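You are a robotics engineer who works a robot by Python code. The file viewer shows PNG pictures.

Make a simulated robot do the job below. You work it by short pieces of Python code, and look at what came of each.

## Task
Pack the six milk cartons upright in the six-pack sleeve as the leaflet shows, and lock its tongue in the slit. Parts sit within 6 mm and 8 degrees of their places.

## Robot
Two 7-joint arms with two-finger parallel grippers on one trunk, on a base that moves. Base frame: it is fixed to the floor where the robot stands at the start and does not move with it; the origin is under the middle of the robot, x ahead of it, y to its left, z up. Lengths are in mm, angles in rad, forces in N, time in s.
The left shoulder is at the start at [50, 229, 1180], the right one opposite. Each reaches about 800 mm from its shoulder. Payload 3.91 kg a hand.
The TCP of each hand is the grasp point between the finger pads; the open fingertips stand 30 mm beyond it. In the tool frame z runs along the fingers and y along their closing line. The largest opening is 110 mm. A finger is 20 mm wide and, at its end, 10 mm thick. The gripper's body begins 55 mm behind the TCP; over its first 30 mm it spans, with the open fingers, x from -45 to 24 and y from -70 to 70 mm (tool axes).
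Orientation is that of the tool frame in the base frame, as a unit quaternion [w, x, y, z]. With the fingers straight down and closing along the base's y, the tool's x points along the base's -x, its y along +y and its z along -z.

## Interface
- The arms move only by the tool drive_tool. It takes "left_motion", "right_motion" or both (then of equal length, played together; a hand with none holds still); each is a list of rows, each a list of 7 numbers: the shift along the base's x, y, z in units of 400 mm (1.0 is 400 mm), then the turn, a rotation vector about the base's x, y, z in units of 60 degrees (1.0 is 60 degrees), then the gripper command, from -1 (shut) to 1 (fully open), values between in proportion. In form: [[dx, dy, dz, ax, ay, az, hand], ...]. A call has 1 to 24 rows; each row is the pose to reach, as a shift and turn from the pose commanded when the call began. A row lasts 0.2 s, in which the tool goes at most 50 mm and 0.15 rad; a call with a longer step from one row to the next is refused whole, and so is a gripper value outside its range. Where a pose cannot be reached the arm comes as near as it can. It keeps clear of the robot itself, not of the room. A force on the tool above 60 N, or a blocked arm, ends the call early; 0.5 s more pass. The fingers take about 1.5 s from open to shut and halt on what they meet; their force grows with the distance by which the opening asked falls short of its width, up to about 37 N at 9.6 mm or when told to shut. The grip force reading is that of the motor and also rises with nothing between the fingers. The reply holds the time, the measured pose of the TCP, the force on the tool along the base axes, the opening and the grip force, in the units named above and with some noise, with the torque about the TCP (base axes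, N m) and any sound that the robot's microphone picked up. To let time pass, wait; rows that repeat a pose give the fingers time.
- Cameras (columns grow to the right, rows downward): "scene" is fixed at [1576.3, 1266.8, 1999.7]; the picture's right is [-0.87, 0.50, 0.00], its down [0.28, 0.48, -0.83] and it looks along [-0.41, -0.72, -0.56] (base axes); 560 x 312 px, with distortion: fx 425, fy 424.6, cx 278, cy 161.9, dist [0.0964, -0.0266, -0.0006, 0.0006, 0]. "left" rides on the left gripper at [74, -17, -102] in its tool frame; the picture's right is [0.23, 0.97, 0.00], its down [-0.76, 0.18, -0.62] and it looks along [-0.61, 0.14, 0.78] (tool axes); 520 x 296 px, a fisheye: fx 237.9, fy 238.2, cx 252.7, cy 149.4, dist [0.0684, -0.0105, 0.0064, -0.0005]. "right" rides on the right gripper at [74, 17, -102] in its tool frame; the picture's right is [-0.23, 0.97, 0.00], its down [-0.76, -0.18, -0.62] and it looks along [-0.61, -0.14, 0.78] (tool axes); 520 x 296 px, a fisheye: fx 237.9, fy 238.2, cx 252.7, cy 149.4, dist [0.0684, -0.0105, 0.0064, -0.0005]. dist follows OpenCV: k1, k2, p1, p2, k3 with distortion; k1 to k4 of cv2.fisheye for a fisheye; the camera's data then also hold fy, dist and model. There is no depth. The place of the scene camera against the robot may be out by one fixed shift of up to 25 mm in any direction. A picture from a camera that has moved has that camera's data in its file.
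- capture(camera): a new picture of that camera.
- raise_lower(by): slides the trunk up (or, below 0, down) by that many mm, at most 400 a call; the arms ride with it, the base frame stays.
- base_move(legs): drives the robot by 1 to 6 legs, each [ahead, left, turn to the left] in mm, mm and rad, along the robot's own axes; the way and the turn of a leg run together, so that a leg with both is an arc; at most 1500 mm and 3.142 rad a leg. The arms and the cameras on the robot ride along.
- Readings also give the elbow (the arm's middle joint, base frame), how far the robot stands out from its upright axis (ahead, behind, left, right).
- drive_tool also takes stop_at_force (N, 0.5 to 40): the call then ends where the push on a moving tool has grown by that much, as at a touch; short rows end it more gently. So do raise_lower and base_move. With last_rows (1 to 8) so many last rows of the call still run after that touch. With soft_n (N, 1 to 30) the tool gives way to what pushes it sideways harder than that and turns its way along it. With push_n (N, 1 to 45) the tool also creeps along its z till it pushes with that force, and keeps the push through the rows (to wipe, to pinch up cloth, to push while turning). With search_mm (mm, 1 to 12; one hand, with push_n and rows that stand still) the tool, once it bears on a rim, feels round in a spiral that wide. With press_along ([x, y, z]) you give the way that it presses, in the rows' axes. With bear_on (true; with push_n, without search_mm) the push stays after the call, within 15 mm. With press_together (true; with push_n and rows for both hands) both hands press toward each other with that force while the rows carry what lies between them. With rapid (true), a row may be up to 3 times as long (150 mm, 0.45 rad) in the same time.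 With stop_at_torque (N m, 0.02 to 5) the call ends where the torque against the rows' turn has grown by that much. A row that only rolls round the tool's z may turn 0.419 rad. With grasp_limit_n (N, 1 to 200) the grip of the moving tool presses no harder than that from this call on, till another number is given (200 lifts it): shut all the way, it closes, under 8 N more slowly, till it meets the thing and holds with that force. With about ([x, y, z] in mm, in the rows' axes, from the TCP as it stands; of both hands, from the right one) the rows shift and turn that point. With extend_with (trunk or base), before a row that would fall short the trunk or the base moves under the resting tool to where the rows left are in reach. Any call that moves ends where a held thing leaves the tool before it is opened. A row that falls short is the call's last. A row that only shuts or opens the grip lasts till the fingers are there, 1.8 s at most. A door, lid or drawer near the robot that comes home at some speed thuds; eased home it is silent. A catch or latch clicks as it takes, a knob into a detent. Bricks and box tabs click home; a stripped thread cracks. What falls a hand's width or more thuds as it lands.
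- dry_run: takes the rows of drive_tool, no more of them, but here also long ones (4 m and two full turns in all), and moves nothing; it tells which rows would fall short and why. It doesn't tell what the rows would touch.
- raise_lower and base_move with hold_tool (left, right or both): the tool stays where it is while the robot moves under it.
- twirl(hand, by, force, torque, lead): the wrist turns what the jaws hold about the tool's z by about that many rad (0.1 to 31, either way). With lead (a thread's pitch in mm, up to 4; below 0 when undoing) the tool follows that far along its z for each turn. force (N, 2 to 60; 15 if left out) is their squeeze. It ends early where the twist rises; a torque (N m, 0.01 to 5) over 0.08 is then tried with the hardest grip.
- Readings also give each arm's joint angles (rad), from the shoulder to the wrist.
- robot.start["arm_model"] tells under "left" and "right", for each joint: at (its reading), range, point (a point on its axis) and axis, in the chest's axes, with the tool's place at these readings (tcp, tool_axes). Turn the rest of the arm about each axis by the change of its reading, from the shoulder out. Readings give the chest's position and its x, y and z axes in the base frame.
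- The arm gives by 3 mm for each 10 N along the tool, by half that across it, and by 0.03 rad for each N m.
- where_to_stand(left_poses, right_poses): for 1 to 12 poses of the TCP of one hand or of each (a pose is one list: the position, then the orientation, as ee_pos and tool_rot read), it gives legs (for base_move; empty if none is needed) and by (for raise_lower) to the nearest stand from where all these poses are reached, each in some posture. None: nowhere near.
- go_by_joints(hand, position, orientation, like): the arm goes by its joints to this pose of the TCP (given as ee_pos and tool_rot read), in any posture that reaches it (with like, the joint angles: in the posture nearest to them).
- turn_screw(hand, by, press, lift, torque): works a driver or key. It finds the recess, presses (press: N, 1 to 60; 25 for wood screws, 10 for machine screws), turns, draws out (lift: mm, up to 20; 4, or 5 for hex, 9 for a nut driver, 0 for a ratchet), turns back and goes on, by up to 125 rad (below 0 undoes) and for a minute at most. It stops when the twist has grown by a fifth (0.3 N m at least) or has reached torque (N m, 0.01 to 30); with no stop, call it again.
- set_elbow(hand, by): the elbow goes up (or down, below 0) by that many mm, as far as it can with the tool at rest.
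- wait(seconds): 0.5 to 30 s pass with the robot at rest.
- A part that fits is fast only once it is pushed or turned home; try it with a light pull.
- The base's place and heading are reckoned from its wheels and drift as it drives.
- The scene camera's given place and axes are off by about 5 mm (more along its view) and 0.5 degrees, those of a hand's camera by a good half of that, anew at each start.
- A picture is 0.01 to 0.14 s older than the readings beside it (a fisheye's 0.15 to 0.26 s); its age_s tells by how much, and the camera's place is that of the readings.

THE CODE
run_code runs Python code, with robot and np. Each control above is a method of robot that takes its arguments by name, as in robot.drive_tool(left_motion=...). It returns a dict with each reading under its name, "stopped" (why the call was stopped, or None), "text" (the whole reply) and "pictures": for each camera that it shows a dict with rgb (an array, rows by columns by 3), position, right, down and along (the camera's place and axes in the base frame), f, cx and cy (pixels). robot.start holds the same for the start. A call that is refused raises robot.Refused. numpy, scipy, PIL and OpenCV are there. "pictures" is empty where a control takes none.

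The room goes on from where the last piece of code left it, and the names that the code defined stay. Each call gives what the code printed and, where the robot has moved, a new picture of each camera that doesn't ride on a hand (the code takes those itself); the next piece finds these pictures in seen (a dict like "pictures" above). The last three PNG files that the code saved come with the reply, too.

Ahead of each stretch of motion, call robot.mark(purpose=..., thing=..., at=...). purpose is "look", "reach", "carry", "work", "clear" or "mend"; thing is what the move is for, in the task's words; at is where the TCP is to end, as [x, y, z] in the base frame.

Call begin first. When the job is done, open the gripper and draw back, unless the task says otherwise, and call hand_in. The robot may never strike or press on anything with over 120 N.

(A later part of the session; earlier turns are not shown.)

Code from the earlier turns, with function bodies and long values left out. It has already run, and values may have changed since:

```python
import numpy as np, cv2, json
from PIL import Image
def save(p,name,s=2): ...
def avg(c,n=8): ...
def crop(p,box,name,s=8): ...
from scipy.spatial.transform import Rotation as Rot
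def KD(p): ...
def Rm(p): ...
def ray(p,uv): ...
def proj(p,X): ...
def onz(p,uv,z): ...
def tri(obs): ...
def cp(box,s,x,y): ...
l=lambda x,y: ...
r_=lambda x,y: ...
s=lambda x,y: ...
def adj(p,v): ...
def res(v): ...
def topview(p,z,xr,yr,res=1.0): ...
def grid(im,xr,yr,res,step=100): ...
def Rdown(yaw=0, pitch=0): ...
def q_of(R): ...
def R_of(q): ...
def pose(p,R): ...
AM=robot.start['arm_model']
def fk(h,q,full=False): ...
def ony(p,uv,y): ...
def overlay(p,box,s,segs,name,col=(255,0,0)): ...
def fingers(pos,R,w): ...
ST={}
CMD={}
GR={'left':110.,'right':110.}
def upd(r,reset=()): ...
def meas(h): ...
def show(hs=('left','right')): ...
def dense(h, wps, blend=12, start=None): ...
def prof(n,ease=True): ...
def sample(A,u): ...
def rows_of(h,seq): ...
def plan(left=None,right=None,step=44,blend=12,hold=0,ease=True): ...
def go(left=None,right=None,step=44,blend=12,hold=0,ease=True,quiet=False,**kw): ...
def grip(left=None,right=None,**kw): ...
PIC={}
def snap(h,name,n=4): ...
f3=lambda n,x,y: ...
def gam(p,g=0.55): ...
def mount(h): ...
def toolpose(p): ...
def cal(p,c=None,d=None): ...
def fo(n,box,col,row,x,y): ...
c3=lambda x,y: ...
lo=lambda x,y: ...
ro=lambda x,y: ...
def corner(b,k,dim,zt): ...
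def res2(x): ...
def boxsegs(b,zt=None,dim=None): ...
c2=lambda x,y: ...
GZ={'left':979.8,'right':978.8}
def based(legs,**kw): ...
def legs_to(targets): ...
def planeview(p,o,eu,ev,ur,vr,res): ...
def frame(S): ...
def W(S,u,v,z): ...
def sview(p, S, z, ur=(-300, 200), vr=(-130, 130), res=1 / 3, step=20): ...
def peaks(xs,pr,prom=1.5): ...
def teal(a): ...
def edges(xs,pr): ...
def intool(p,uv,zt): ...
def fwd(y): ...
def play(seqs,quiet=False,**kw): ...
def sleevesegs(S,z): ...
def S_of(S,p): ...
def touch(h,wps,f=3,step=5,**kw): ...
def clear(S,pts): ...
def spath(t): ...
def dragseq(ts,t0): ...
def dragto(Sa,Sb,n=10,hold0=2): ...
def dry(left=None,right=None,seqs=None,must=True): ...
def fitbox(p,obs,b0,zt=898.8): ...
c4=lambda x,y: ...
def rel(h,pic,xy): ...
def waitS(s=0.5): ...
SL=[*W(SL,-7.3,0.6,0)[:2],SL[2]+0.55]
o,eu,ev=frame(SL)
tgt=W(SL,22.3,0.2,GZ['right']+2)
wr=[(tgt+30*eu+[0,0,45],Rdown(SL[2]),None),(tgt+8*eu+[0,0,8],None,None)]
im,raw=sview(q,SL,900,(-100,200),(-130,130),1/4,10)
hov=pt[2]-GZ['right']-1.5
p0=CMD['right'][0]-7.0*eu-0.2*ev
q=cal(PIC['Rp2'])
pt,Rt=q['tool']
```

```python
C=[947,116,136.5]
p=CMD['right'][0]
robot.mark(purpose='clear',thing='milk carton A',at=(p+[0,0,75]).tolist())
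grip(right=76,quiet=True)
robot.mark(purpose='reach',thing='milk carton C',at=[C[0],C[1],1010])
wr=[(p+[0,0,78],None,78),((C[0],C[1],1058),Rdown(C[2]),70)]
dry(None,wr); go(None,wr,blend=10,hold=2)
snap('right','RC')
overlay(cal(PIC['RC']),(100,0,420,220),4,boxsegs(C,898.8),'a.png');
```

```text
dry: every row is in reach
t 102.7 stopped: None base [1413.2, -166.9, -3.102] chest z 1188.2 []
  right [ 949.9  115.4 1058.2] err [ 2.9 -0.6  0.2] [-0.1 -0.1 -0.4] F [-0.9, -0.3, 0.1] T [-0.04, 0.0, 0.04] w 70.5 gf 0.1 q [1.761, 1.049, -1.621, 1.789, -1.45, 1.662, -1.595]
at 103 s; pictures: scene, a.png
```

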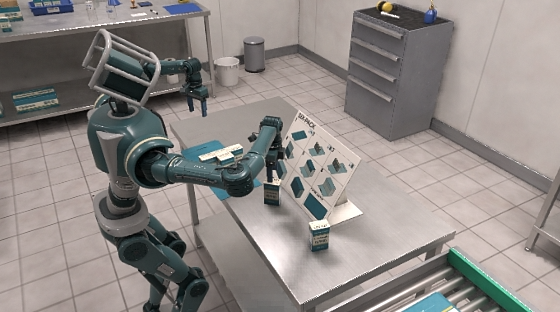

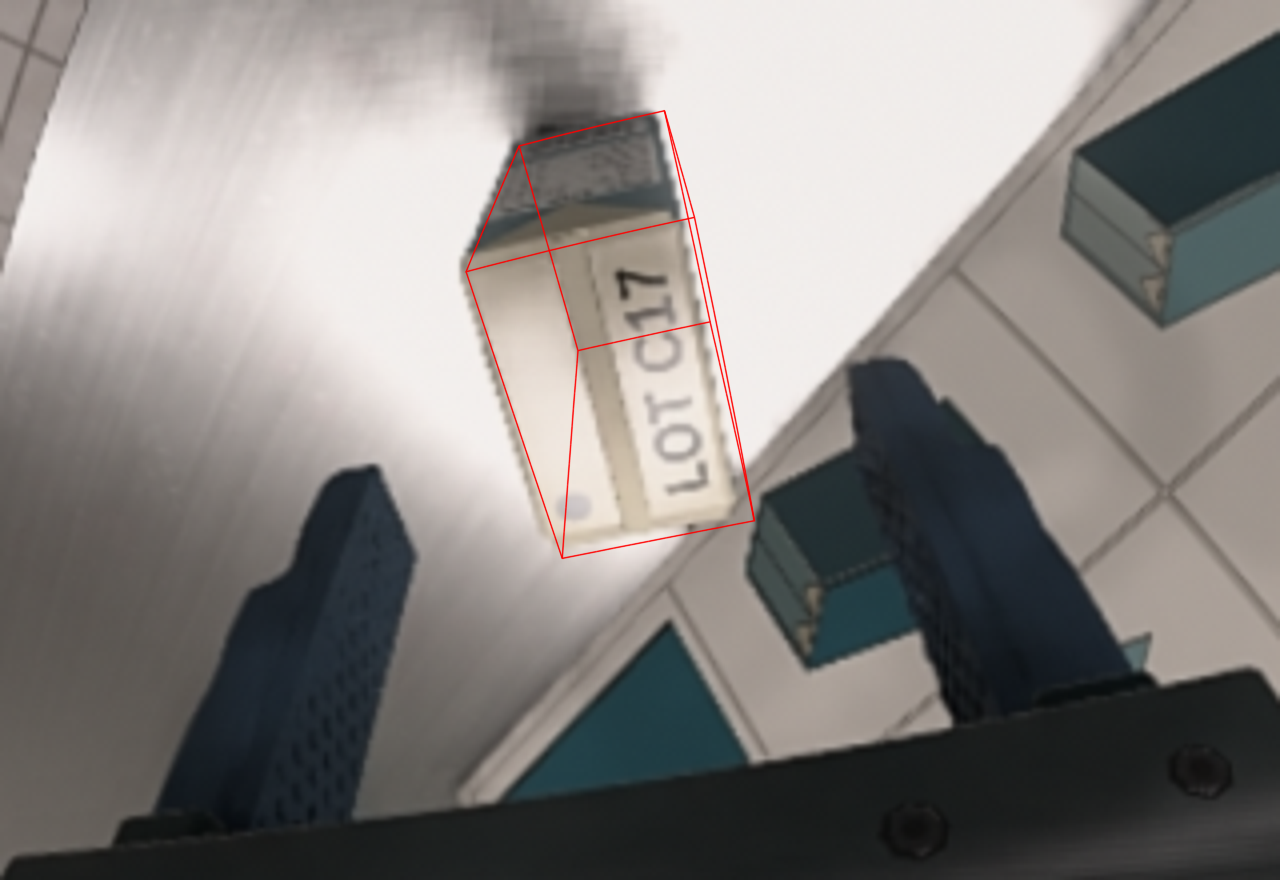

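```python
b=fitbox(PIC['RC'],[((-1,-1,1),c4(461,258)),((-1,1,1),c4(682,210)),((1,1,1),c4(740,514)),((1,-1,1),c4(549,549)),((-1,-1,0),c4(517,145)),((-1,1,0),c4(659,113))],C)
g=rel('right','RC',b)
go(None,[((g[0],g[1],1040),Rdown(b[2]),62),((g[0],g[1],1010),None,54)],step=25,blend=4,quiet=True)
grip(right=0,grasp_limit_n=20)
snap('right','RC2'); ptC,_=toolpose(PIC['RC2']); GZ['right']=ptC[2]; print(ptC)
assert 38<ST['right_width']<42
yaw=SL[2]+90
tgt=W(SL,34.5,65.2,GZ['right']+1.5)
robot.mark(purpose='carry',thing='milk carton, inner place of the front row',at=tgt.tolist())
p=CMD['right'][0]
wr=[(p+[0,-5,30],None,None),(tgt+7*ev+30*eu+[0,0,28],Rdown(yaw),None),(tgt+6*ev+2*eu+[0,0,8],None,None)]
dry(None,wr); go(None,wr,blend=10,hold=2)
snap('right','Rp3'); q=cal(PIC['Rp3']); pt,Rt=q['tool']; print(S_of(SL,pt))
crop(gam(PIC['Rp3'],.8),(0,0,520,220),'a.png',3)
im,raw=sview(q,SL,1004.5,(-70,100),(-10,140),1/7,10); Image.fromarray(im).save('b.png')
```

```text
fit [949.31 116.07 135.3    0.05] rms px 0.62
t 104.7 stopped: None base [1413.2, -166.8, -3.102] chest z 1181.1 []
  right [ 948.7  117.5 1010.7] err [0.5  1.05 0.7 ] [-0.1 -0.1 -0.5] F [0.3, 0.9, -0.4] T [-0.02, -0.04, 0.03] w 40.0 gf 12.7 q [1.726, 1.061, -1.712, 1.81, -1.497, 1.55, -1.574]
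[ 947.99  117.95 1011.88]
dry: every row is in reach
t 107.5 stopped: None base [1413.2, -166.8, -3.102] chest z 1186.7 []
  right [ 965.2 -119.1 1021.5] err [ 0.95 -0.66  0.12] [ 0.1  0.1 -0.3] F [0.5, -0.2, -2.5] T [0.03, 0.03, 0.0] w 39.6 gf 18.6 q [1.689, 0.45, -1.637, 1.723, -1.468, 1.539, -1.869]
[  36.36   71.08 1021.96]
at 108 s; pictures: scene, a.png, b.png
```

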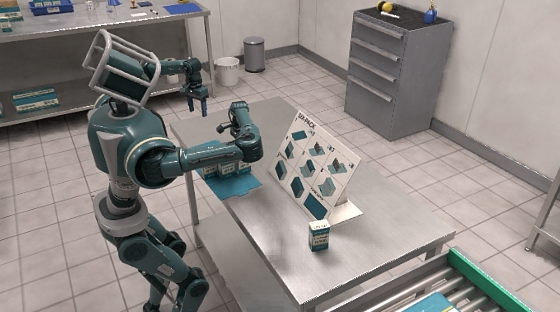

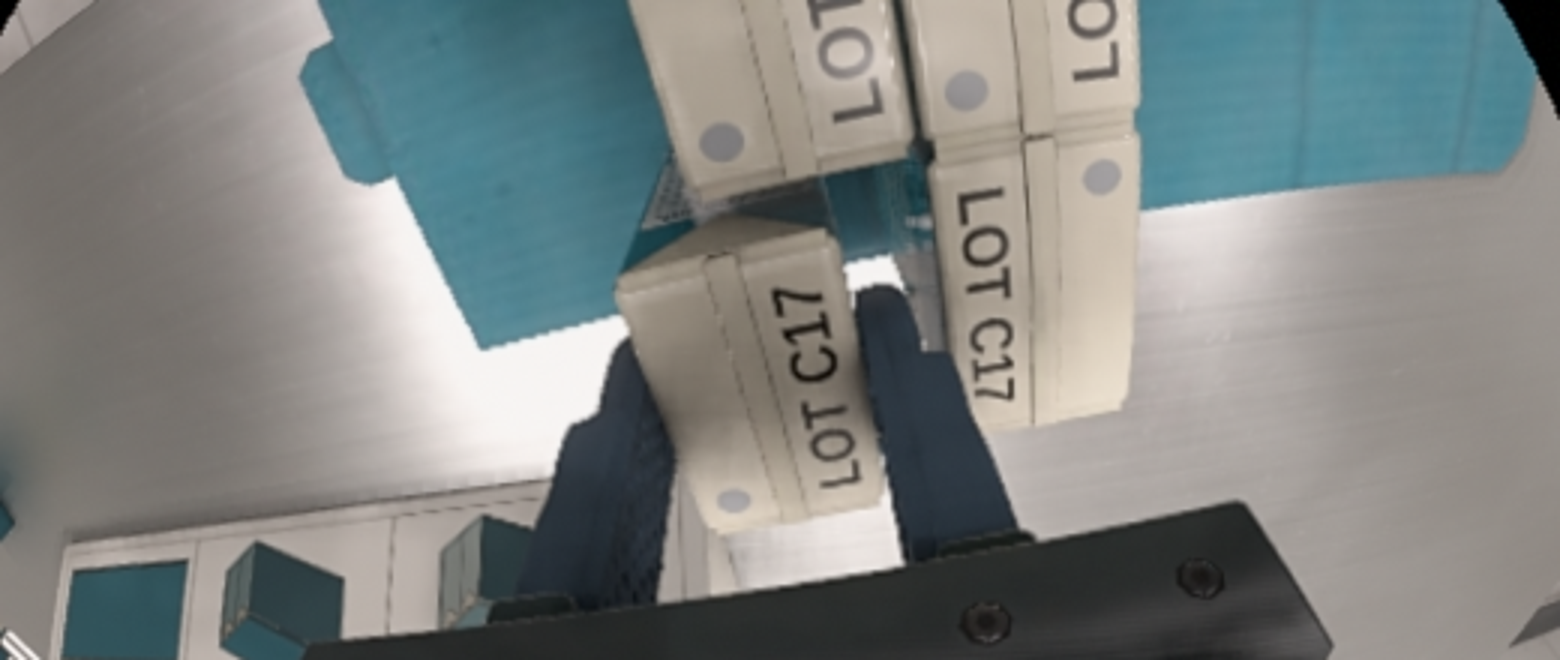

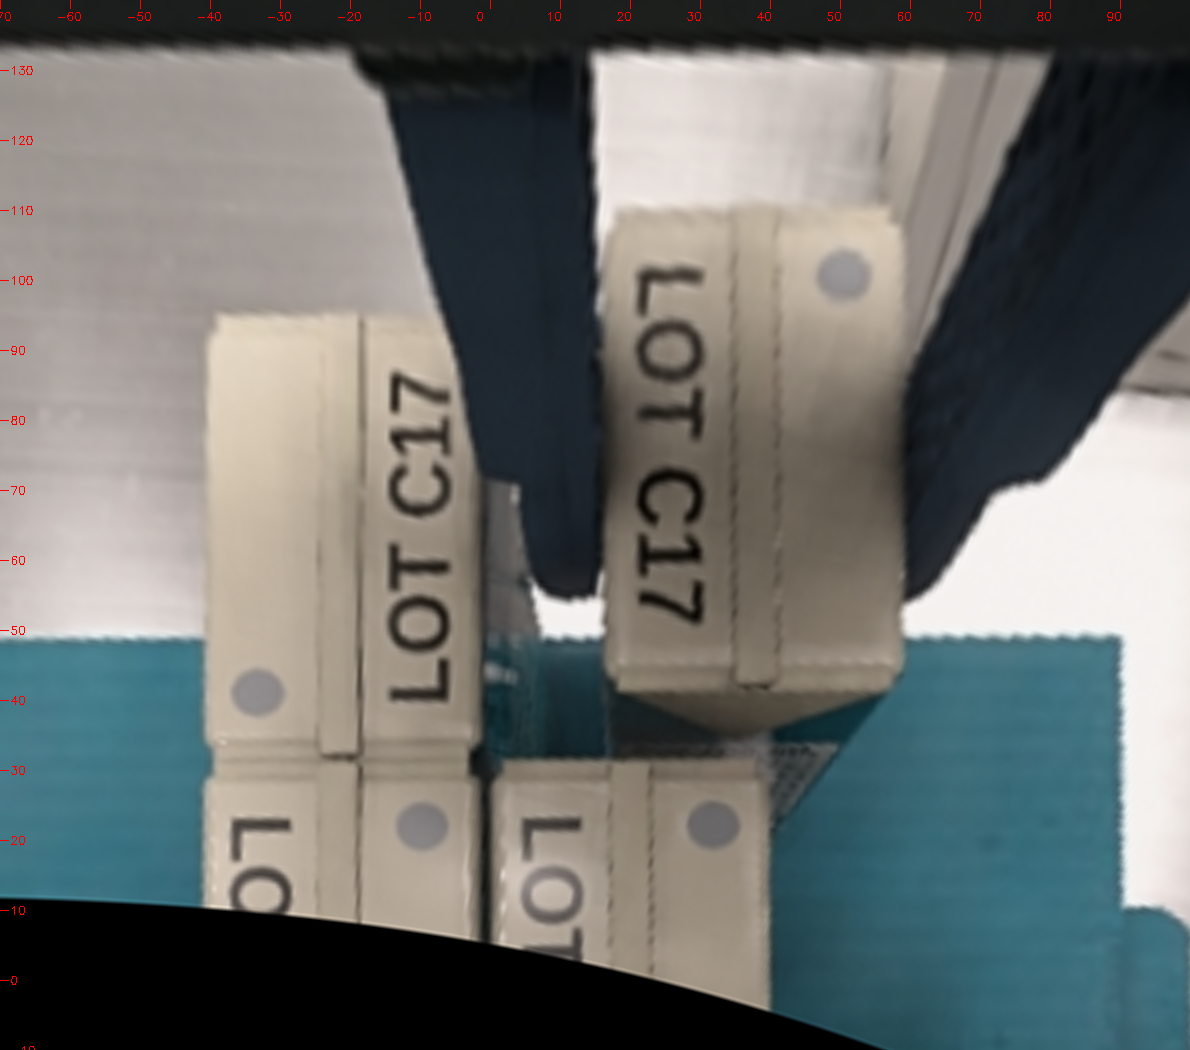

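```python
p0=CMD['right'][0]-1.9*eu-5.0*ev
touch('right',[(p0+[0,0,-3],None,None),(p0+[0,0,-14],None,None)],f=3,step=3)
p=CMD['right'][0]; print(S_of(SL,p))
assert p[2]<GZ['right']+4.5
robot.mark(purpose='work',thing='milk carton, close the gap to the back row',at=W(SL,-0.3,64.5,960).tolist())
grip(right=45,quiet=True)
over=W(SL,6.8,64.3,1047)
go(None,[(p+[0,0,32],None,45),(over,None,110)],step=20,blend=3,hold=2)
snap('right','Rp4'); q=cal(PIC['Rp4']); pt,Rt=q['tool']; print(S_of(SL,pt))
im,raw=sview(q,SL,1004.5,(-70,100),(-10,140),1/7,10); Image.fromarray(im).save('b.png')
```

```text
>> ["stopped in row 7 (right hand): the force on the tool changed by as much as was asked; the commanded pose now lies on the row's line, as far along as the tool got"]
t 109.5 stopped: stopped in row 7 (right hand): the force on the tool changed by as much as was asked; the commanded pose now lies on the row's line, as far along as the tool got base [1413.2, -166.9, -3.102] chest z 1186.7 []
  right [ 968.9 -118.4 1012.6] err [0. 0. 0.] [0. 0. 0.] F [0.0, -0.4, -3.0] T [0.01, -0.02, 0.0] w 39.6 gf 18.4 q [1.676, 0.454, -1.646, 1.745, -1.485, 1.525, -1.85]
[  36.36   66.56 1012.6 ]
t 112.2 stopped: None base [1413.2, -166.9, -3.102] chest z 1186.7 []
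  right [ 974.3 -147.8 1048.2] err [1.99 0.04 1.2 ] [ 0.1  0.  -0. ] F [0.3, 0.6, 0.1] T [-0.04, -0.01, -0.03] w 109.7 gf 0.0 q [1.724, 0.365, -1.597, 1.682, -1.424, 1.585, -1.819]
[   7.15   64.5  1048.02]
at 112 s; pictures: scene, b.png
```

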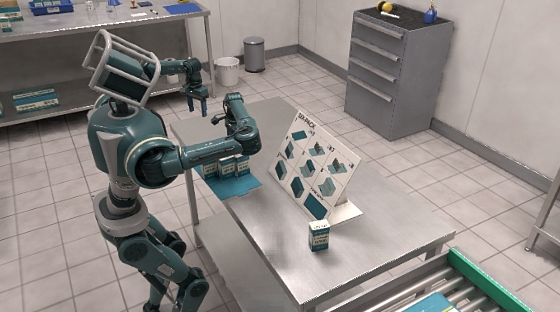

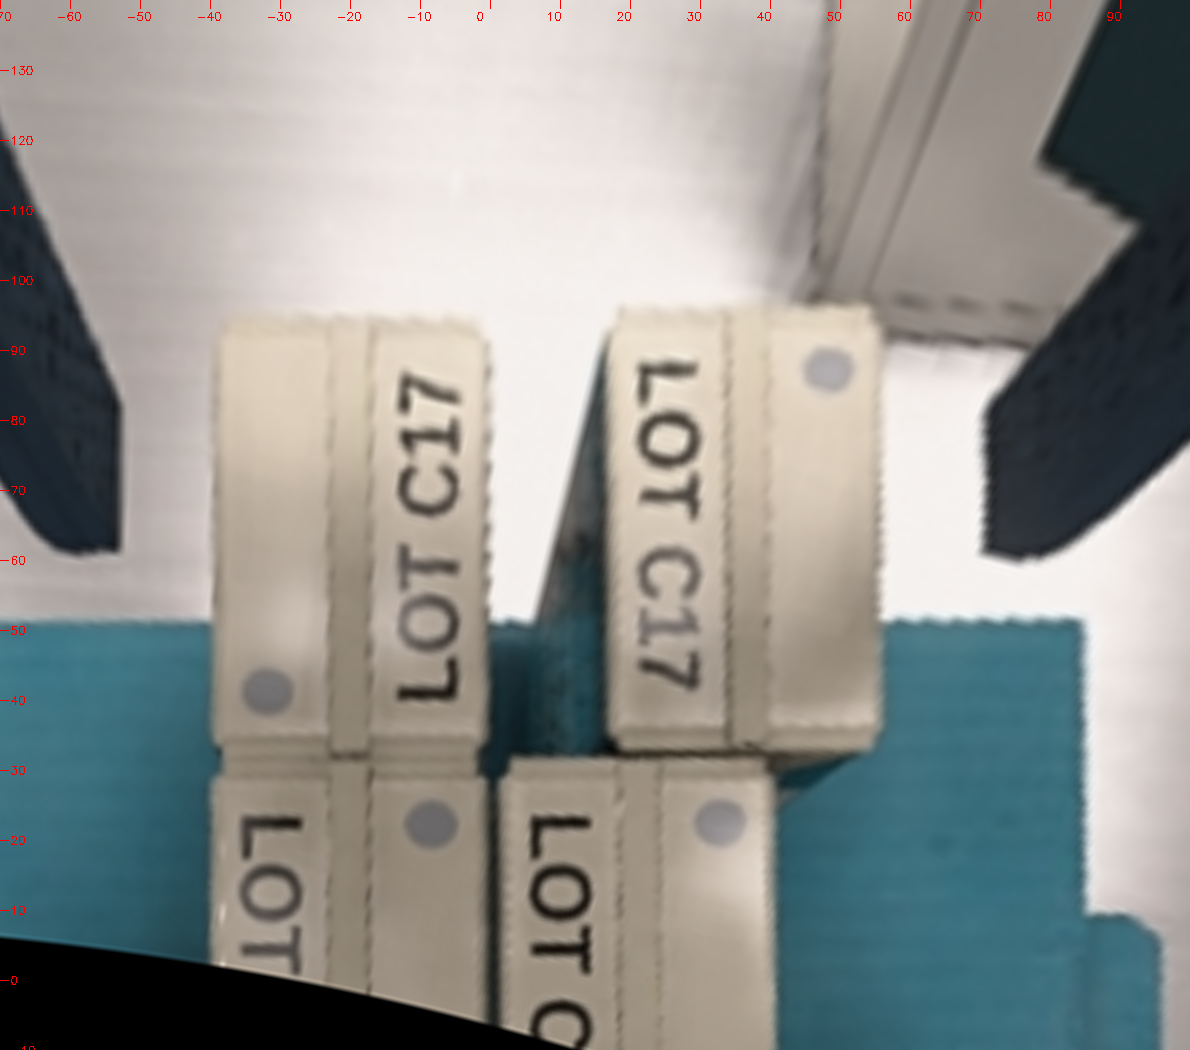

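```python
def squeeze(du0,du1,z=961):
    p=CMD['right'][0].copy(); a=p+du0*eu; a[2]=z; b=a+(du1-du0)*eu
    go(None,[(p+du0*eu+[0,0,-10],None,110),(a,None,110)],step=25,blend=2,quiet=True)
    assert abs(ST['right_contact_force'][2])<4,ST['right_contact_force']
    R=CMD['right'][1]
    seq=[(a+(b-a)*t,R,110+(80.3-110)*t) for t in (0.25,0.5,0.7,0.85,0.95,1,1,1)]
    play({'right':seq},grasp_limit_n=12)
squeeze(1.0,-6.5)
snap('right','Rp5'); q=cal(PIC['Rp5']); pt,Rt=q['tool']; print(S_of(SL,pt))
im,raw=sview(q,SL,1004.5,(-70,100),(-40,110),1/7,10); Image.fromarray(im).save('b.png')
```

```text
t 116.6 stopped: None base [1413.2, -166.8, -3.102] chest z 1186.7 []
  right [ 973.2 -154.8  961.1] err [ 0.63 -0.46  0.1 ] [0. 0. 0.] F [-0.2, 1.8, -0.3] T [-0.04, -0.01, 0.02] w 80.1 gf 0.0 q [1.58, 0.34, -1.691, 1.677, -1.574, 1.454, -1.799]
[  0.01  63.76 961.71]
at 117 s; pictures: scene, b.png
```

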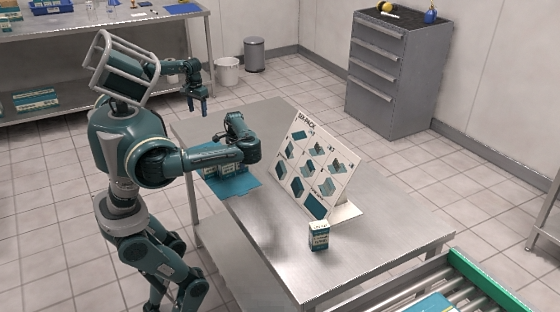

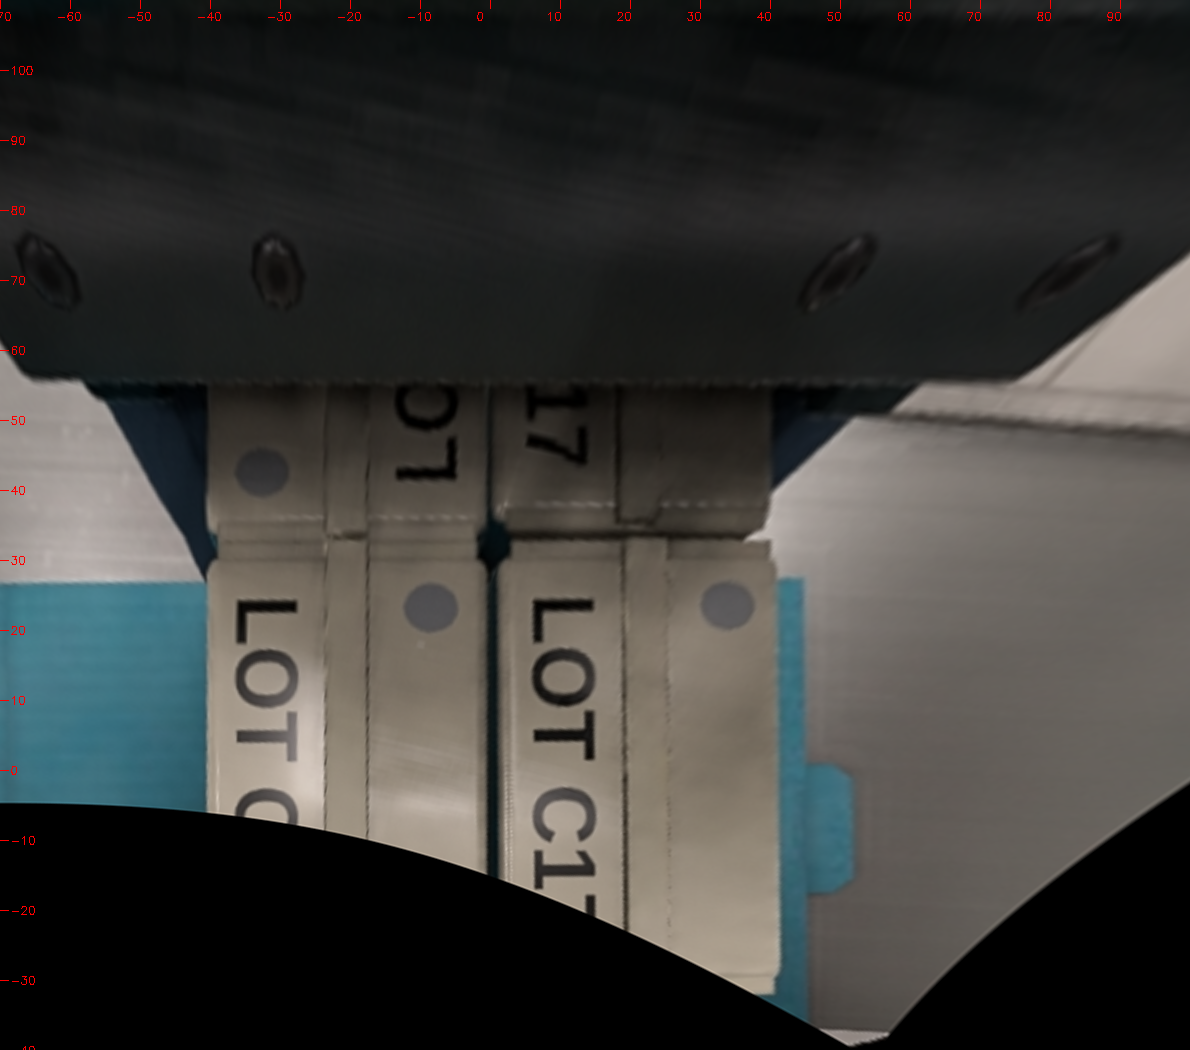

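```python
D=[933,414,166]
p=CMD['right'][0]
robot.mark(purpose='clear',thing='milk cartons',at=(p+[0,0,95]).tolist())
grip(right=92,quiet=True)
robot.mark(purpose='reach',thing='milk carton D',at=[D[0],D[1],1010])
wr=[(p+[0,0,100],None,94),((D[0],D[1],1060),Rdown(D[2]),70)]
dry(None,wr); go(None,wr,blend=10,hold=2)
snap('right','RD')
overlay(cal(PIC['RD']),(100,0,420,220),4,boxsegs(D,898.8),'a.png');
```

```text
dry: right hand would fall short: row 18, 19 (row 18: joint 7 at its end (1 is at the shoulder); short by 6.0 mm and 0.0 rad; another posture of the arm reaches the last pose; with extend_with the robot looks for a place from which the rows are in reach)
Traceback (most recent call last):
  File "code56", line 8, in <module>
    dry(None,wr); go(None,wr,blend=10,hold=2)
    ~~~^^^^^^^^^
  File "code37", line 6, in dry
    if must and not ok: raise RuntimeError('dry run falls short')
                        ^^^^^^^^^^^^^^^^^^^^^^^^^^^^^^^^^^^^^^^^^
RuntimeError: dry run falls short
at 117 s; pictures: scene
```

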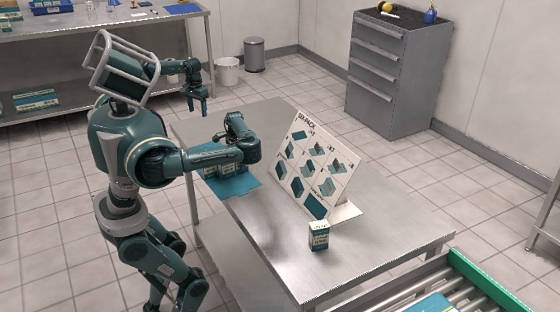

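```python
for pit in (-10,8,15,22):
    for yw in (166,169):
        wr=[(p+[0,0,100],None,94),((D[0],D[1],1060),Rdown(yw,pit),70),((D[0],D[1],1010),None,None)]
        print(pit,yw,end=' '); dry(None,wr,must=False)
```

```text
-10 166 dry: right hand would fall short: row 17, 18, 19, 20 (row 17: joint 7 at its end (1 is at the shoulder); short by 26.0 mm and 0.017 rad; another posture of the arm reaches the last pose; with extend_with the robot looks for a place from which the rows are in reach)
-10 169 dry: right hand would fall short: row 17, 18, 19, 20 (row 17: joint 7 at its end (1 is at the shoulder); short by 39.0 mm and 0.017 rad; another posture of the arm reaches the last pose; with extend_with the robot looks for a place from which the rows are in reach)
8 166 dry: every row is in reach
8 169 dry: right hand would fall short: row 18, 19, 20 (row 18: joint 7 at its end (1 is at the shoulder); short by 24.0 mm and 0.0 rad; another posture of the arm reaches the last pose; with extend_with the robot looks for a place from which the rows are in reach)
15 166 dry: every row is in reach
15 169 dry: every row is in reach
22 166 dry: every row is in reach
22 169 dry: every row is in reach
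at 117 s; pictures: scene
```

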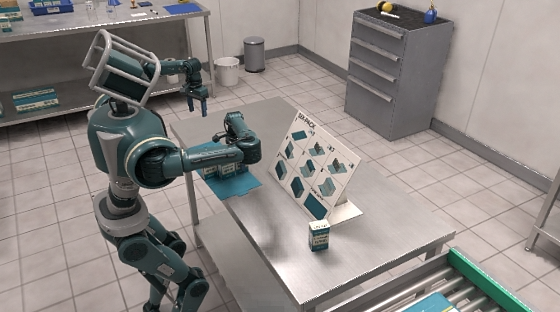

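```python
wr=[(p+[0,0,100],None,94),(np.array([D[0],D[1],1060])-6*fwd(D[2]),Rdown(D[2],16),70)]
dry(None,wr); go(None,wr,blend=10,hold=2)
snap('right','RD')
overlay(cal(PIC['RD']),(100,0,420,220),4,boxsegs(D,898.8),'a.png');
```

```text
dry: every row is in reach
t 121.7 stopped: None base [1413.2, -166.9, -3.102] chest z 1190.0 []
  right [ 940.3  410.3 1059.1] err [ 1.48 -2.25 -0.9 ] [-0.1  0.1  0.1] F [0.6, 0.1, -0.4] T [0.0, 0.03, 0.02] w 70.2 gf 0.0 q [1.639, 1.456, -1.482, 1.368, -1.648, 1.45, -2.948]
at 122 s; pictures: scene, a.png
```

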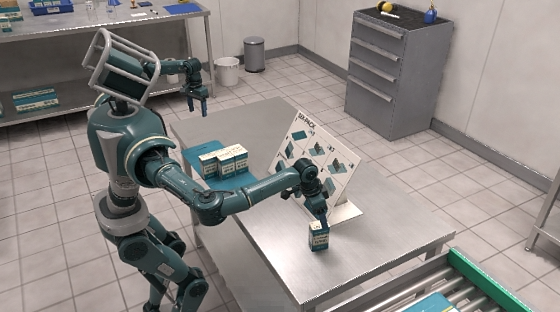

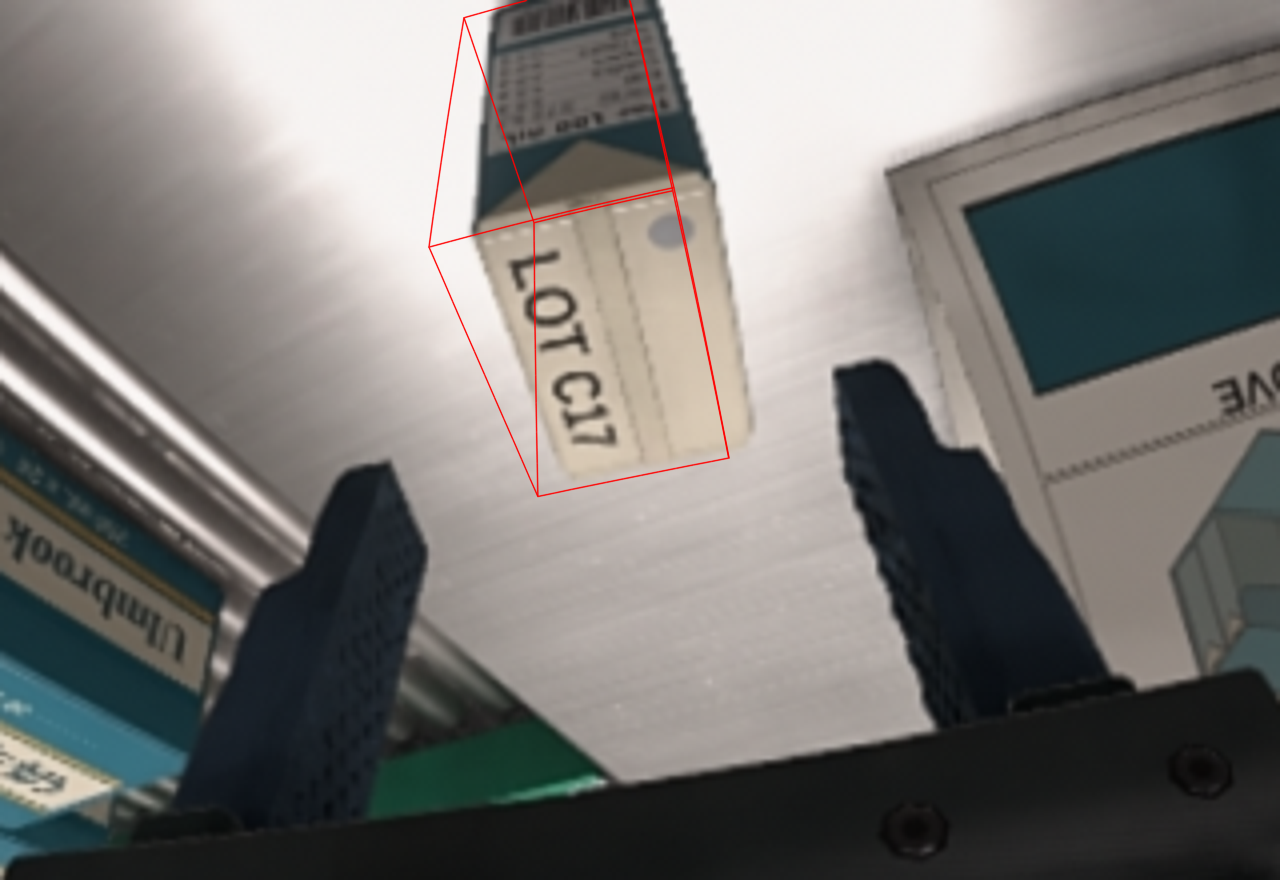

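```python
b=fitbox(PIC['RD'],[((-1,-1,1),c4(474,229)),((-1,1,1),c4(711,171)),((1,1,1),c4(757,445)),((1,-1,1),c4(569,482))],D)
g=rel('right','RD',b[:2]-5*fwd(b[2])[:2])
wr=[((g[0],g[1],1042),Rdown(b[2],16),62),((g[0],g[1],1012),None,54)]
dry(None,wr); go(None,wr,step=25,blend=4,quiet=True)
grip(right=0,grasp_limit_n=20)
snap('right','RD2'); ptD,_=toolpose(PIC['RD2']); GZ['right']=ptD[2]; print(ptD)
assert 38<ST['right_width']<42
yaw=SL[2]+90
tgt=W(SL,34.8,-63.6,GZ['right']+1.5)-5*fwd(yaw)
robot.mark(purpose='carry',thing='milk carton, outer place of the front row',at=tgt.tolist())
p=CMD['right'][0]
wr=[(p+[4,-5,32],None,None),(tgt-8*ev+60*eu+[0,0,30],Rdown(yaw,16),None),(tgt-7*ev+2*eu+[0,0,8],None,None)]
dry(None,wr); go(None,wr,blend=10,hold=2)
snap('right','Rp6'); q=cal(PIC['Rp6']); pt,Rt=q['tool']; print(S_of(SL,pt),S_of(SL,q['position']))
crop(gam(PIC['Rp6'],.8),(0,0,520,220),'a.png',3)
im,raw=sview(q,SL,1004.5,(-70,100),(-130,20),1/7,10); Image.fromarray(im).save('b.png')
```

```text
fit [932.32 407.1  165.84   0.08] rms px 0.36
dry: every row is in reach
t 123.8 stopped: None base [1413.2, -166.8, -3.102] chest z 1190.0 []
  right [ 938.   405.7 1011.6] err [ 1.39 -2.34 -0.4 ] [-0.1 -0.   0.3] F [0.0, 0.2, -0.2] T [-0.05, -0.02, -0.03] w 40.0 gf 18.3 q [1.543, 1.463, -1.524, 1.391, -1.637, 1.316, -2.925]
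[ 937.76  405.93 1012.79]
dry: right hand would fall short: row 13, 14 (row 13: joint 4 at its end (1 is at the shoulder); short by 41.0 mm and 0.017 rad; another posture of the arm reaches the last pose; with extend_with the robot looks for a place from which the rows are in reach)
Traceback (most recent call last):
  File "code59", line 14, in <module>
    dry(None,wr); go(None,wr,blend=10,hold=2)
    ~~~^^^^^^^^^
  File "code37", line 6, in dry
    if must and not ok: raise RuntimeError('dry run falls short')
                        ^^^^^^^^^^^^^^^^^^^^^^^^^^^^^^^^^^^^^^^^^
RuntimeError: dry run falls short
at 124 s; pictures: scene
```

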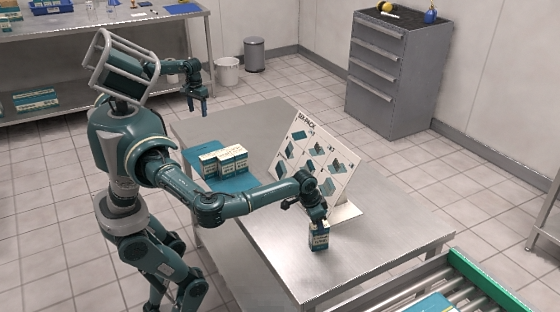

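```python
Z0=900.; ez=np.array([0,0,1.]); TH=1.6
UB,LB_,LT,LF_,UF,LFR,LTG=-43.3,112.8,84.3,39.5,43.6,109.3,17.5
def Rzx(z,x):
    z=np.array(z,float); z/=np.linalg.norm(z); x=np.array(x,float); x=x-z*(x@z); x/=np.linalg.norm(x); return np.c_[x,np.cross(z,x),z]
def d2(a): return np.array([-np.cos(np.radians(a)),np.sin(np.radians(a))])   # direction of a panel raised by a, from the back crease
def nout(a): return np.array([-np.sin(np.radians(a)),-np.cos(np.radians(a))])
def vblock(th,al,a=50,vtip=-72,gap=0,camout=True,S=None):
    S=SL if S is None else S; o,eu,ev=frame(S)
    C=np.array([UB,-TH/2])+LB_*d2(th)
    P1=C-a*d2(th)+TH/2*nout(th); P2=C+a*d2(th+al)+TH/2*nout(th+al)
    n=nout(th+al/2); c=(P1+P2)/2+(10+gap)*n
    x=(n[0]*eu+n[1]*ez)*(1 if camout else -1)
    return W(S,c[0],vtip-30,Z0+c[1]),Rzx(ev,x),float(np.linalg.norm(P2-P1))
def emu(h,wps,shift):
    seq=[(np.array(p)-shift,R,w) for p,R,w in wps]
    r=robot.dry_run(**{h+'_motion':rows_of(h,seq)}); return r['text']
b=np.array(ST['robot x, y, heading']); print('base in sleeve frame',S_of(SL,[b[0],b[1],0]))
for back in (240,300):
  for dz in (0,-150):
    shift=-back*ev+dz*ez
    for camout in (True,False):
        s0=vblock(0,0,gap=15,camout=camout)
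        pre=(s0[0]-60*ev+40*ez,s0[1],100)
        mid=(CMD['left'][0]+shift+[0,0,-60],Rot.from_matrix(s0[1]@CMD['left'][1].T)**0.5,100); mid=(mid[0],mid[1].as_matrix()@CMD['left'][1],100)
        wps=[mid,pre,s0]+[vblock(t,0,camout=camout) for t in range(0,91,15)]+[vblock(90,a,camout=camout) for a in (30,60,90)]
        print(back,dz,camout,emu('left',wps,shift)[:230])
```

```text
base in sleeve frame [ -29.45 -375.5     0.  ]
240 0 True left hand would fall short: row 1, 2, 3, 4, 5, 6, 7, 8, 9 (row 1: joint 4 at its end (1 is at the shoulder); short by 15.0 mm and 0.209 rad; another posture of the arm reaches the last pose; with extend_with the robot looks for a 
240 0 False left hand would fall short: row 2, 3, 4, 5, 6, 7, 8, 9, 10, 11, 12, 13 (row 2: the arm would meet the robot's body; short by 43.0 mm and 0.314 rad; another posture of the arm reaches the last pose; with extend_with the robot looks
240 -150 True left hand would fall short: row 1, 2, 3, 4, 5, 6, 7 (row 1: joint 4 at its end (1 is at the shoulder); short by 15.0 mm and 0.209 rad; another posture of the arm reaches the last pose; with extend_with the robot looks for a place 
240 -150 False left hand would fall short: row 2, 3, 4, 5, 6, 7, 8, 9, 10, 11, 12, 13 (row 2: joint 4 at its end (1 is at the shoulder); short by 89.0 mm and 1.152 rad; another posture of the arm reaches the last pose; with extend_with the robot
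300 0 True left hand would fall short: row 1, 2, 3, 4, 5, 6, 7, 8, 9, 10 (row 1: joint 4 at its end (1 is at the shoulder); short by 15.0 mm and 0.209 rad; another posture of the arm reaches the last pose; with extend_with the robot looks fo
300 0 False left hand would fall short: row 2, 3, 4, 5, 6, 7, 8, 9, 10, 11, 12, 13 (row 2: the arm would meet the robot's body; short by 51.0 mm and 0.332 rad; another posture of the arm reaches the last pose; with extend_with the robot looks
300 -150 True left hand would fall short: row 1, 2, 3, 4, 5, 6, 7 (row 1: joint 4 at its end (1 is at the shoulder); short by 15.0 mm and 0.209 rad; another posture of the arm reaches the last pose; with extend_with the robot looks for a place 
300 -150 False left hand would fall short: row 2, 3, 4, 5, 6, 7, 8, 9, 10, 11, 12, 13 (row 2: the arm would meet the robot's body; short by 50.0 mm and 0.436 rad; another posture of the arm reaches the last pose; with extend_with the robot looks
at 124 s; pictures: scene
```

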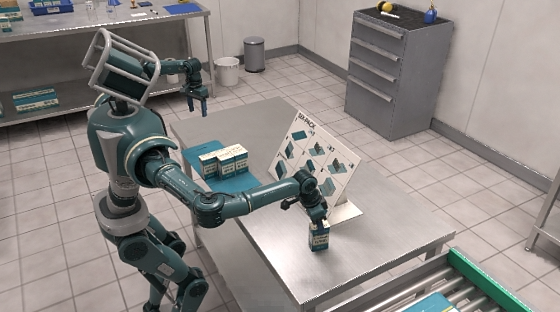

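```python
AX={h:np.array(AM[h]['axis'])/np.linalg.norm(AM[h]['axis'],axis=1)[:,None] for h in AM}; PT={h:np.array(AM[h]['point'],float) for h in AM}
RG={h:np.array(AM[h]['range']) for h in AM}
def rod(a,t):
    K=np.array([[0,-a[2],a[1]],[a[2],0,-a[0]],[-a[1],a[0],0]]); return np.eye(3)+np.sin(t)*K+(1-np.cos(t))*K@K
def fkj(h,q):
    R=np.eye(3); t=np.zeros(3); A=[];Pp=[]
    for i in range(7):
        A.append(R@AX[h][i]); Pp.append(R@PT[h][i]+t); Ri=rod(AX[h][i],q[i]-AM[h]['at'][i]); t=t+R@(PT[h][i]-Ri@PT[h][i]); R=R@Ri
    p=R@np.array(AM[h]['tcp'])+t; Rt=R@np.array(AM[h]['tool_axes']).T; A=np.array(A); Pp=np.array(Pp)
    return p,Rt,np.r_[np.cross(A,p-Pp).T/300,A.T],Pp
def ik(h,p,R,q,it=12,ns=0.08):
    q=np.array(q,float); mid=RG[h].mean(1); half=(RG[h][:,1]-RG[h][:,0])/2
    for k in range(it):
        pp,Rt,J,Pp=fkj(h,q); e=np.r_[(p-pp)/300,Rot.from_matrix(R@Rt.T).as_rotvec()]
        Ji=J.T@np.linalg.inv(J@J.T+1e-4*np.eye(6)); x=(q-mid)/half
        dq=Ji@e+(np.eye(7)-Ji@J)@(-ns*x**5*(k<it-3)); m=np.abs(dq).max(); dq*=min(1,.3/max(m,1e-9)); q=np.clip(q+dq,RG[h][:,0],RG[h][:,1])
    pp,Rt,J,Pp=fkj(h,q); return q,np.linalg.norm(p-pp),Rot.from_matrix(R@Rt.T).magnitude(),Pp
def track(h,wps,base,cz,q0,start,verbose=True):
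    Rb=Rot.from_euler('z',base[2],degrees=True).as_matrix(); c=np.array([base[0],base[1],cz]); q=np.array(q0); cur=start; worst=0
    for k,wp in enumerate(wps):
        A=dense(h,[wp],0,cur); n=max(1,len(A)//35); big=0
        for p,R,w in sample(A,np.arange(1,n+1)/n):
            q2,e,er,Pp=ik(h,Rb.T@(p-c),Rb.T@R,q,8); big=max(big,np.abs(q2-q).max()); q=q2; worst=max(worst,e,er*100)
        cur=(p,R,w)
        if verbose: print('  ',k,q.round(2),'err %.0f %.2f'%(e,er),'step %.2f'%big,'elbow',Pp[3].round(0),'wrist',Pp[5].round(0))
    return q,worst
def carried(h,base,cz):
    p,R,_,_=fkj(h,ST[h+'_joint angles']); Rb=Rot.from_euler('z',base[2],degrees=True).as_matrix(); return (Rb@p+[base[0],base[1],cz],Rb@R,GR[h])
for vb,ub,cz in [(-680,0,1185),(-680,0,1050)]:
    base=[*W(SL,ub,vb,0)[:2],SL[2]+90]
    for camout in (True,False):
        s0=vblock(0,0,gap=15,camout=camout); pre=(s0[0]-30*ev+0*ez,s0[1],100)
        wps=[pre,s0]+[vblock(t,0,camout=camout) for t in range(0,91,30)]+[vblock(90,a,camout=camout) for a in (45,90)]
        print(vb,ub,cz,camout); track('left',wps,base,cz,ST['left_joint angles'],carried('left',base,cz))
```

```text
-680 0 1185 True
   0 [ 1.59  0.04 -2.57  1.7  -2.86  1.63 -0.27] err 52 0.41 step 0.36 elbow [361. 229. -10.] wrist [ 352.   65. -262.]
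   1 [ 1.58  0.05 -2.57  1.6  -2.86  1.53 -0.29] err 44 0.43 step 0.11 elbow [360. 233. -14.] wrist [ 382.   70. -266.]
   2 [ 1.62  0.06 -2.57  1.64 -2.86  1.53 -0.3 ] err 45 0.42 step 0.05 elbow [361. 236.   0.] wrist [ 382.   72. -251.]
   3 [ 1.79  0.08 -2.57  1.79 -2.86  1.52 -0.87] err 40 0.33 step 0.15 elbow [356. 243.  50.] wrist [ 379.   78. -200.]
   4 [ 1.89  0.04 -2.57  1.83 -2.86  1.51 -1.47] err 26 0.21 step 0.15 elbow [350. 230.  82.] wrist [ 379.   67. -169.]
   5 [ 1.91 -0.06 -2.57  1.77 -2.86  1.5  -2.07] err 10 0.07 step 0.15 elbow [347. 199.  87.] wrist [ 384.   39. -165.]
   6 [ 1.89 -0.1  -2.57  1.72 -2.86  1.5  -2.48] err 7 0.04 step 0.14 elbow [347. 186.  81.] wrist [ 385.   27. -171.]
   7 [ 1.84 -0.13 -2.57  1.68 -2.86  1.51 -2.87] err 8 0.04 step 0.13 elbow [349. 177.  67.] wrist [ 385.   16. -185.]
-680 0 1185 False
   0 [-0.04 -0.26  0.02  1.65 -2.46  0.05 -0.94] err 0 0.00 step 0.25 elbow [  58.  150. -300.] wrist [ 358.  156. -312.]
   1 [ 0.06 -0.26  0.04  1.54 -2.38  0.04 -1.02] err 0 0.00 step 0.10 elbow [  88.  151. -298.] wrist [ 388.  156. -312.]
   2 [ 0.06 -0.32  0.1   1.59 -2.37  0.11 -1.1 ] err 0 0.00 step 0.08 elbow [  88.  133. -293.] wrist [ 388.  156. -297.]
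   3 [ 0.09 -0.4   0.14  1.75 -2.76  0.28 -1.36] err 18 0.06 step 0.12 elbow [  95.  110. -284.] wrist [ 388.  163. -243.]
   4 [ 0.12 -0.4   0.13  1.83 -2.86  0.37 -1.84] err 56 0.12 step 0.15 elbow [ 104.  110. -282.] wrist [ 390.  167. -208.]
   5 [ 0.13 -0.4   0.1   1.83 -2.86  0.36 -2.45] err 104 0.21 step 0.15 elbow [ 106.  110. -281.] wrist [ 392.  161. -204.]
   6 [ 0.12 -0.4   0.1   1.81 -2.86  0.33 -2.88] err 120 0.24 step 0.14 elbow [ 103.  110. -282.] wrist [ 392.  156. -213.]
   7 [ 0.09 -0.4   0.06  1.75 -2.86  0.26 -3.  ] err 109 0.06 step 0.13 elbow [  97.  109. -283.] wrist [ 391.  138. -229.]
-680 0 1050 True
   0 [ 1.98  0.17 -2.57  2.03 -2.86  1.57 -0.4 ] err 32 0.27 step 0.35 elbow [339. 269. 106.] wrist [ 349.  101. -143.]
   1 [ 1.96  0.17 -2.57  1.92 -2.86  1.47 -0.41] err 29 0.29 step 0.11 elbow [341. 271. 101.] wrist [ 380.  102. -144.]
   2 [ 2.    0.19 -2.57  1.95 -2.86  1.46 -0.44] err 26 0.27 step 0.04 elbow [336. 277. 112.] wrist [ 380.  107. -132.]
   3 [ 2.14  0.24 -2.57  2.01 -2.86  1.39 -1.05] err 12 0.20 step 0.16 elbow [315. 292. 150.] wrist [382. 118. -86.]
   4 [ 2.24  0.18 -2.57  2.   -2.86  1.34 -1.64] err 3 0.06 step 0.15 elbow [301. 273. 178.] wrist [386. 103. -55.]
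   5 [ 2.26  0.05 -2.49  1.92 -2.77  1.33 -2.22] err 0 0.00 step 0.15 elbow [299. 234. 186.] wrist [388.  54. -38.]
   6 [ 2.28 -0.04 -2.51  1.88 -2.7   1.32 -2.56] err 0 0.00 step 0.12 elbow [295. 204. 190.] wrist [388.  35. -41.]
   7 [ 2.29 -0.15 -2.57  1.85 -2.66  1.3  -2.87] err 3 0.01 step 0.11 elbow [291. 173. 188.] wrist [387.  24. -55.]
-680 0 1050 False
   0 [ 0.05 -0.4   0.11  2.01 -2.86  0.49 -0.69] err 19 0.06 step 0.28 elbow [  84.  110. -285.] wrist [ 358.  181. -183.]
   1 [ 0.16 -0.4   0.16  1.9  -2.86  0.48 -0.7 ] err 25 0.05 step 0.11 elbow [ 114.  111. -280.] wrist [ 389.  185. -182.]
   2 [ 0.18 -0.4   0.17  1.93 -2.86  0.52 -0.69] err 26 0.06 step 0.05 elbow [ 120.  111. -279.] wrist [ 389.  189. -167.]
   3 [ 0.26 -0.4   0.12  2.02 -2.86  0.68 -1.08] err 15 0.18 step 0.11 elbow [ 144.  110. -271.] wrist [ 388.  183. -111.]
   4 [ 0.32 -0.4  -0.04  2.06 -2.86  0.82 -1.37] err 38 0.44 step 0.09 elbow [ 158.  107. -265.] wrist [381. 145. -66.]
   5 [ 0.36 -0.4  -0.27  2.08 -2.86  0.96 -1.58] err 104 0.75 step 0.06 elbow [ 169.  103. -258.] wrist [361.  87. -27.]
   6 [ 0.47 -0.24 -0.46  2.11 -2.86  1.11 -1.66] err 146 0.87 step 0.11 elbow [ 200.  148. -260.] wrist [343.  63.  -9.]
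   7 [ 1.21  0.37 -1.34  1.98 -2.86  1.49 -0.99] err 104 0.55 step 0.47 elbow [ 329.  323. -100.] wrist [358.  29. -42.]
at 124 s; pictures: none, as the robot has not moved
```

```python
rng=np.random.default_rng(0)
def tochest(base,cz,p,R):
    Rb=Rot.from_euler('z',base[2],degrees=True).as_matrix(); return Rb.T@(np.array(p)-[base[0],base[1],cz]),Rb.T@R
def margin(h,q): return np.minimum(q-RG[h][:,0],RG[h][:,1]-q).min()
def starts(h,base,cz,p,R,n=40):
    out=[]; pc,Rc=tochest(base,cz,p,R)
    for _ in range(n):
        q,e,er,Pp=ik(h,pc,Rc,rng.uniform(RG[h][:,0],RG[h][:,1]),30,0.02)
        if e<1 and er<.01 and all(np.abs(q-o_).max()>.35 for o_ in out): out.append(q)
    return out
def follow(h,wps,base,cz,q0):
    q=np.array(q0); cur=wps[0]; qs=[q]; worst=0; big=0
    for wp in wps[1:]:
        A=dense(h,[wp],0,cur); n=max(1,len(A)//50)
        for p,R,w in sample(A,np.arange(1,n+1)/n):
            q2,e,er,Pp=ik(h,*tochest(base,cz,p,R),q,6,0.05); big=max(big,np.abs(q2-q).max()); q=q2; worst=max(worst,e,er*100); qs.append(q)
        cur=(p,R,w)
    qs=np.array(qs); return qs,worst,big
def best(h,wps,base,cz,n=30,top=2):
    R_=[]
    for q0 in starts(h,base,cz,wps[0][0],wps[0][1],n):
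        qs,worst,big=follow(h,wps,base,cz,q0)
        if worst<2: R_.append((min(margin(h,q) for q in qs),np.abs(qs[:,5]).min(),big,qs))
    R_.sort(key=lambda r:-min(r[0],r[1]))
    for r in R_[:top]: print('   margin %.2f minj6 %.2f step %.2f'%r[:3],r[3][0].round(2),r[3][-1].round(2),'elbow',fkj(h,r[3][0])[3][3].round(0),fkj(h,r[3][-1])[3][3].round(0))
    return R_
import time; t0=time.time()
for vb,ub,cz in [(-680,0,1185),(-680,0,1080)]:
    base=[*W(SL,ub,vb,0)[:2],SL[2]+90]
    for camout in (True,False):
        wps=[vblock(t,0,camout=camout) for t in range(0,91,30)]+[vblock(90,a,camout=camout) for a in (45,90)]
        print(vb,ub,cz,camout); best('left',wps,base,cz,25,3)
print(time.time()-t0)
```

```text
-680 0 1185 True
   margin 0.51 minj6 1.17 step 0.21 [ 0.91  0.62 -1.66  1.59 -0.78 -1.17  2.03] [ 1.39  0.27 -1.98  1.67 -0.27 -1.5  -0.36] elbow [ 258.  392. -163.] [347. 294. -61.]
-680 0 1185 False
   margin 0.36 minj6 0.75 step 0.24 [ 0.36  0.45 -0.84  1.59  2.07  0.75  1.65] [ 0.88  0.32 -1.36  1.68  2.5   1.27 -0.82] elbow [ 162.  351. -263.] [ 285.  308. -187.]
   margin 0.44 minj6 0.29 step 0.19 [ 0.09  0.04 -0.27  1.59  1.98  0.29  1.21] [ 0.7   0.26 -1.13  1.68  2.39  1.15 -0.97] elbow [  98.  235. -307.] [ 252.  292. -227.]
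   margin 0.17 minj6 1.09 step 0.22 [ 0.79  0.62 -1.48  1.59  2.29  1.09  1.95] [ 1.16  0.33 -1.7   1.68  2.69  1.42 -0.58] elbow [ 239.  392. -185.] [ 324.  311. -122.]
-680 0 1080 True
   margin 0.54 minj6 0.86 step 0.18 [ 0.43  0.5  -0.76  1.87 -0.69 -0.86  1.25] [ 1.25  0.37 -1.49  1.83 -0.29 -1.45 -0.83] elbow [ 180.  366. -247.] [332. 321. -92.]
   margin 0.40 minj6 1.31 step 0.20 [ 1.33  0.69 -1.92  1.87 -0.46 -1.31  2.  ] [ 1.86  0.21 -2.17  1.83  0.12 -1.5  -0.2 ] elbow [292. 412. -65.] [348. 276.  76.]
   margin 0.33 minj6 0.47 step 0.14 [ 0.14 -0.07 -0.18  1.87 -0.42 -0.47  0.33] [ 0.87  0.26 -1.07  1.83 -0.51 -1.29 -1.19] elbow [ 113.  202. -303.] [ 289.  291. -188.]
-680 0 1080 False
   margin 0.19 minj6 0.49 step 0.15 [ 0.15 -0.03 -0.21  1.87  2.68  0.49  0.42] [ 0.86  0.25 -1.06  1.83  2.63  1.29 -1.2 ] elbow [ 115.  216. -303.] [ 288.  289. -191.]
   margin 0.18 minj6 0.61 step 0.16 [ 0.21  0.18 -0.39  1.87  2.52  0.61  0.79] [ 0.96  0.3  -1.16  1.83  2.68  1.34 -1.1 ] elbow [ 133.  277. -295.] [ 301.  302. -167.]
   margin 0.00 minj6 1.38 step 0.19 [ 1.53  0.61 -2.17  1.87 -0.37 -1.38 -0.98] [ 2.11 -0.02 -2.47  1.83  0.35 -1.42 -3.  ] elbow [313. 393. -22.] [324. 209. 144.]
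2.7606256008148193
at 124 s; pictures: none, as the robot has not moved
```

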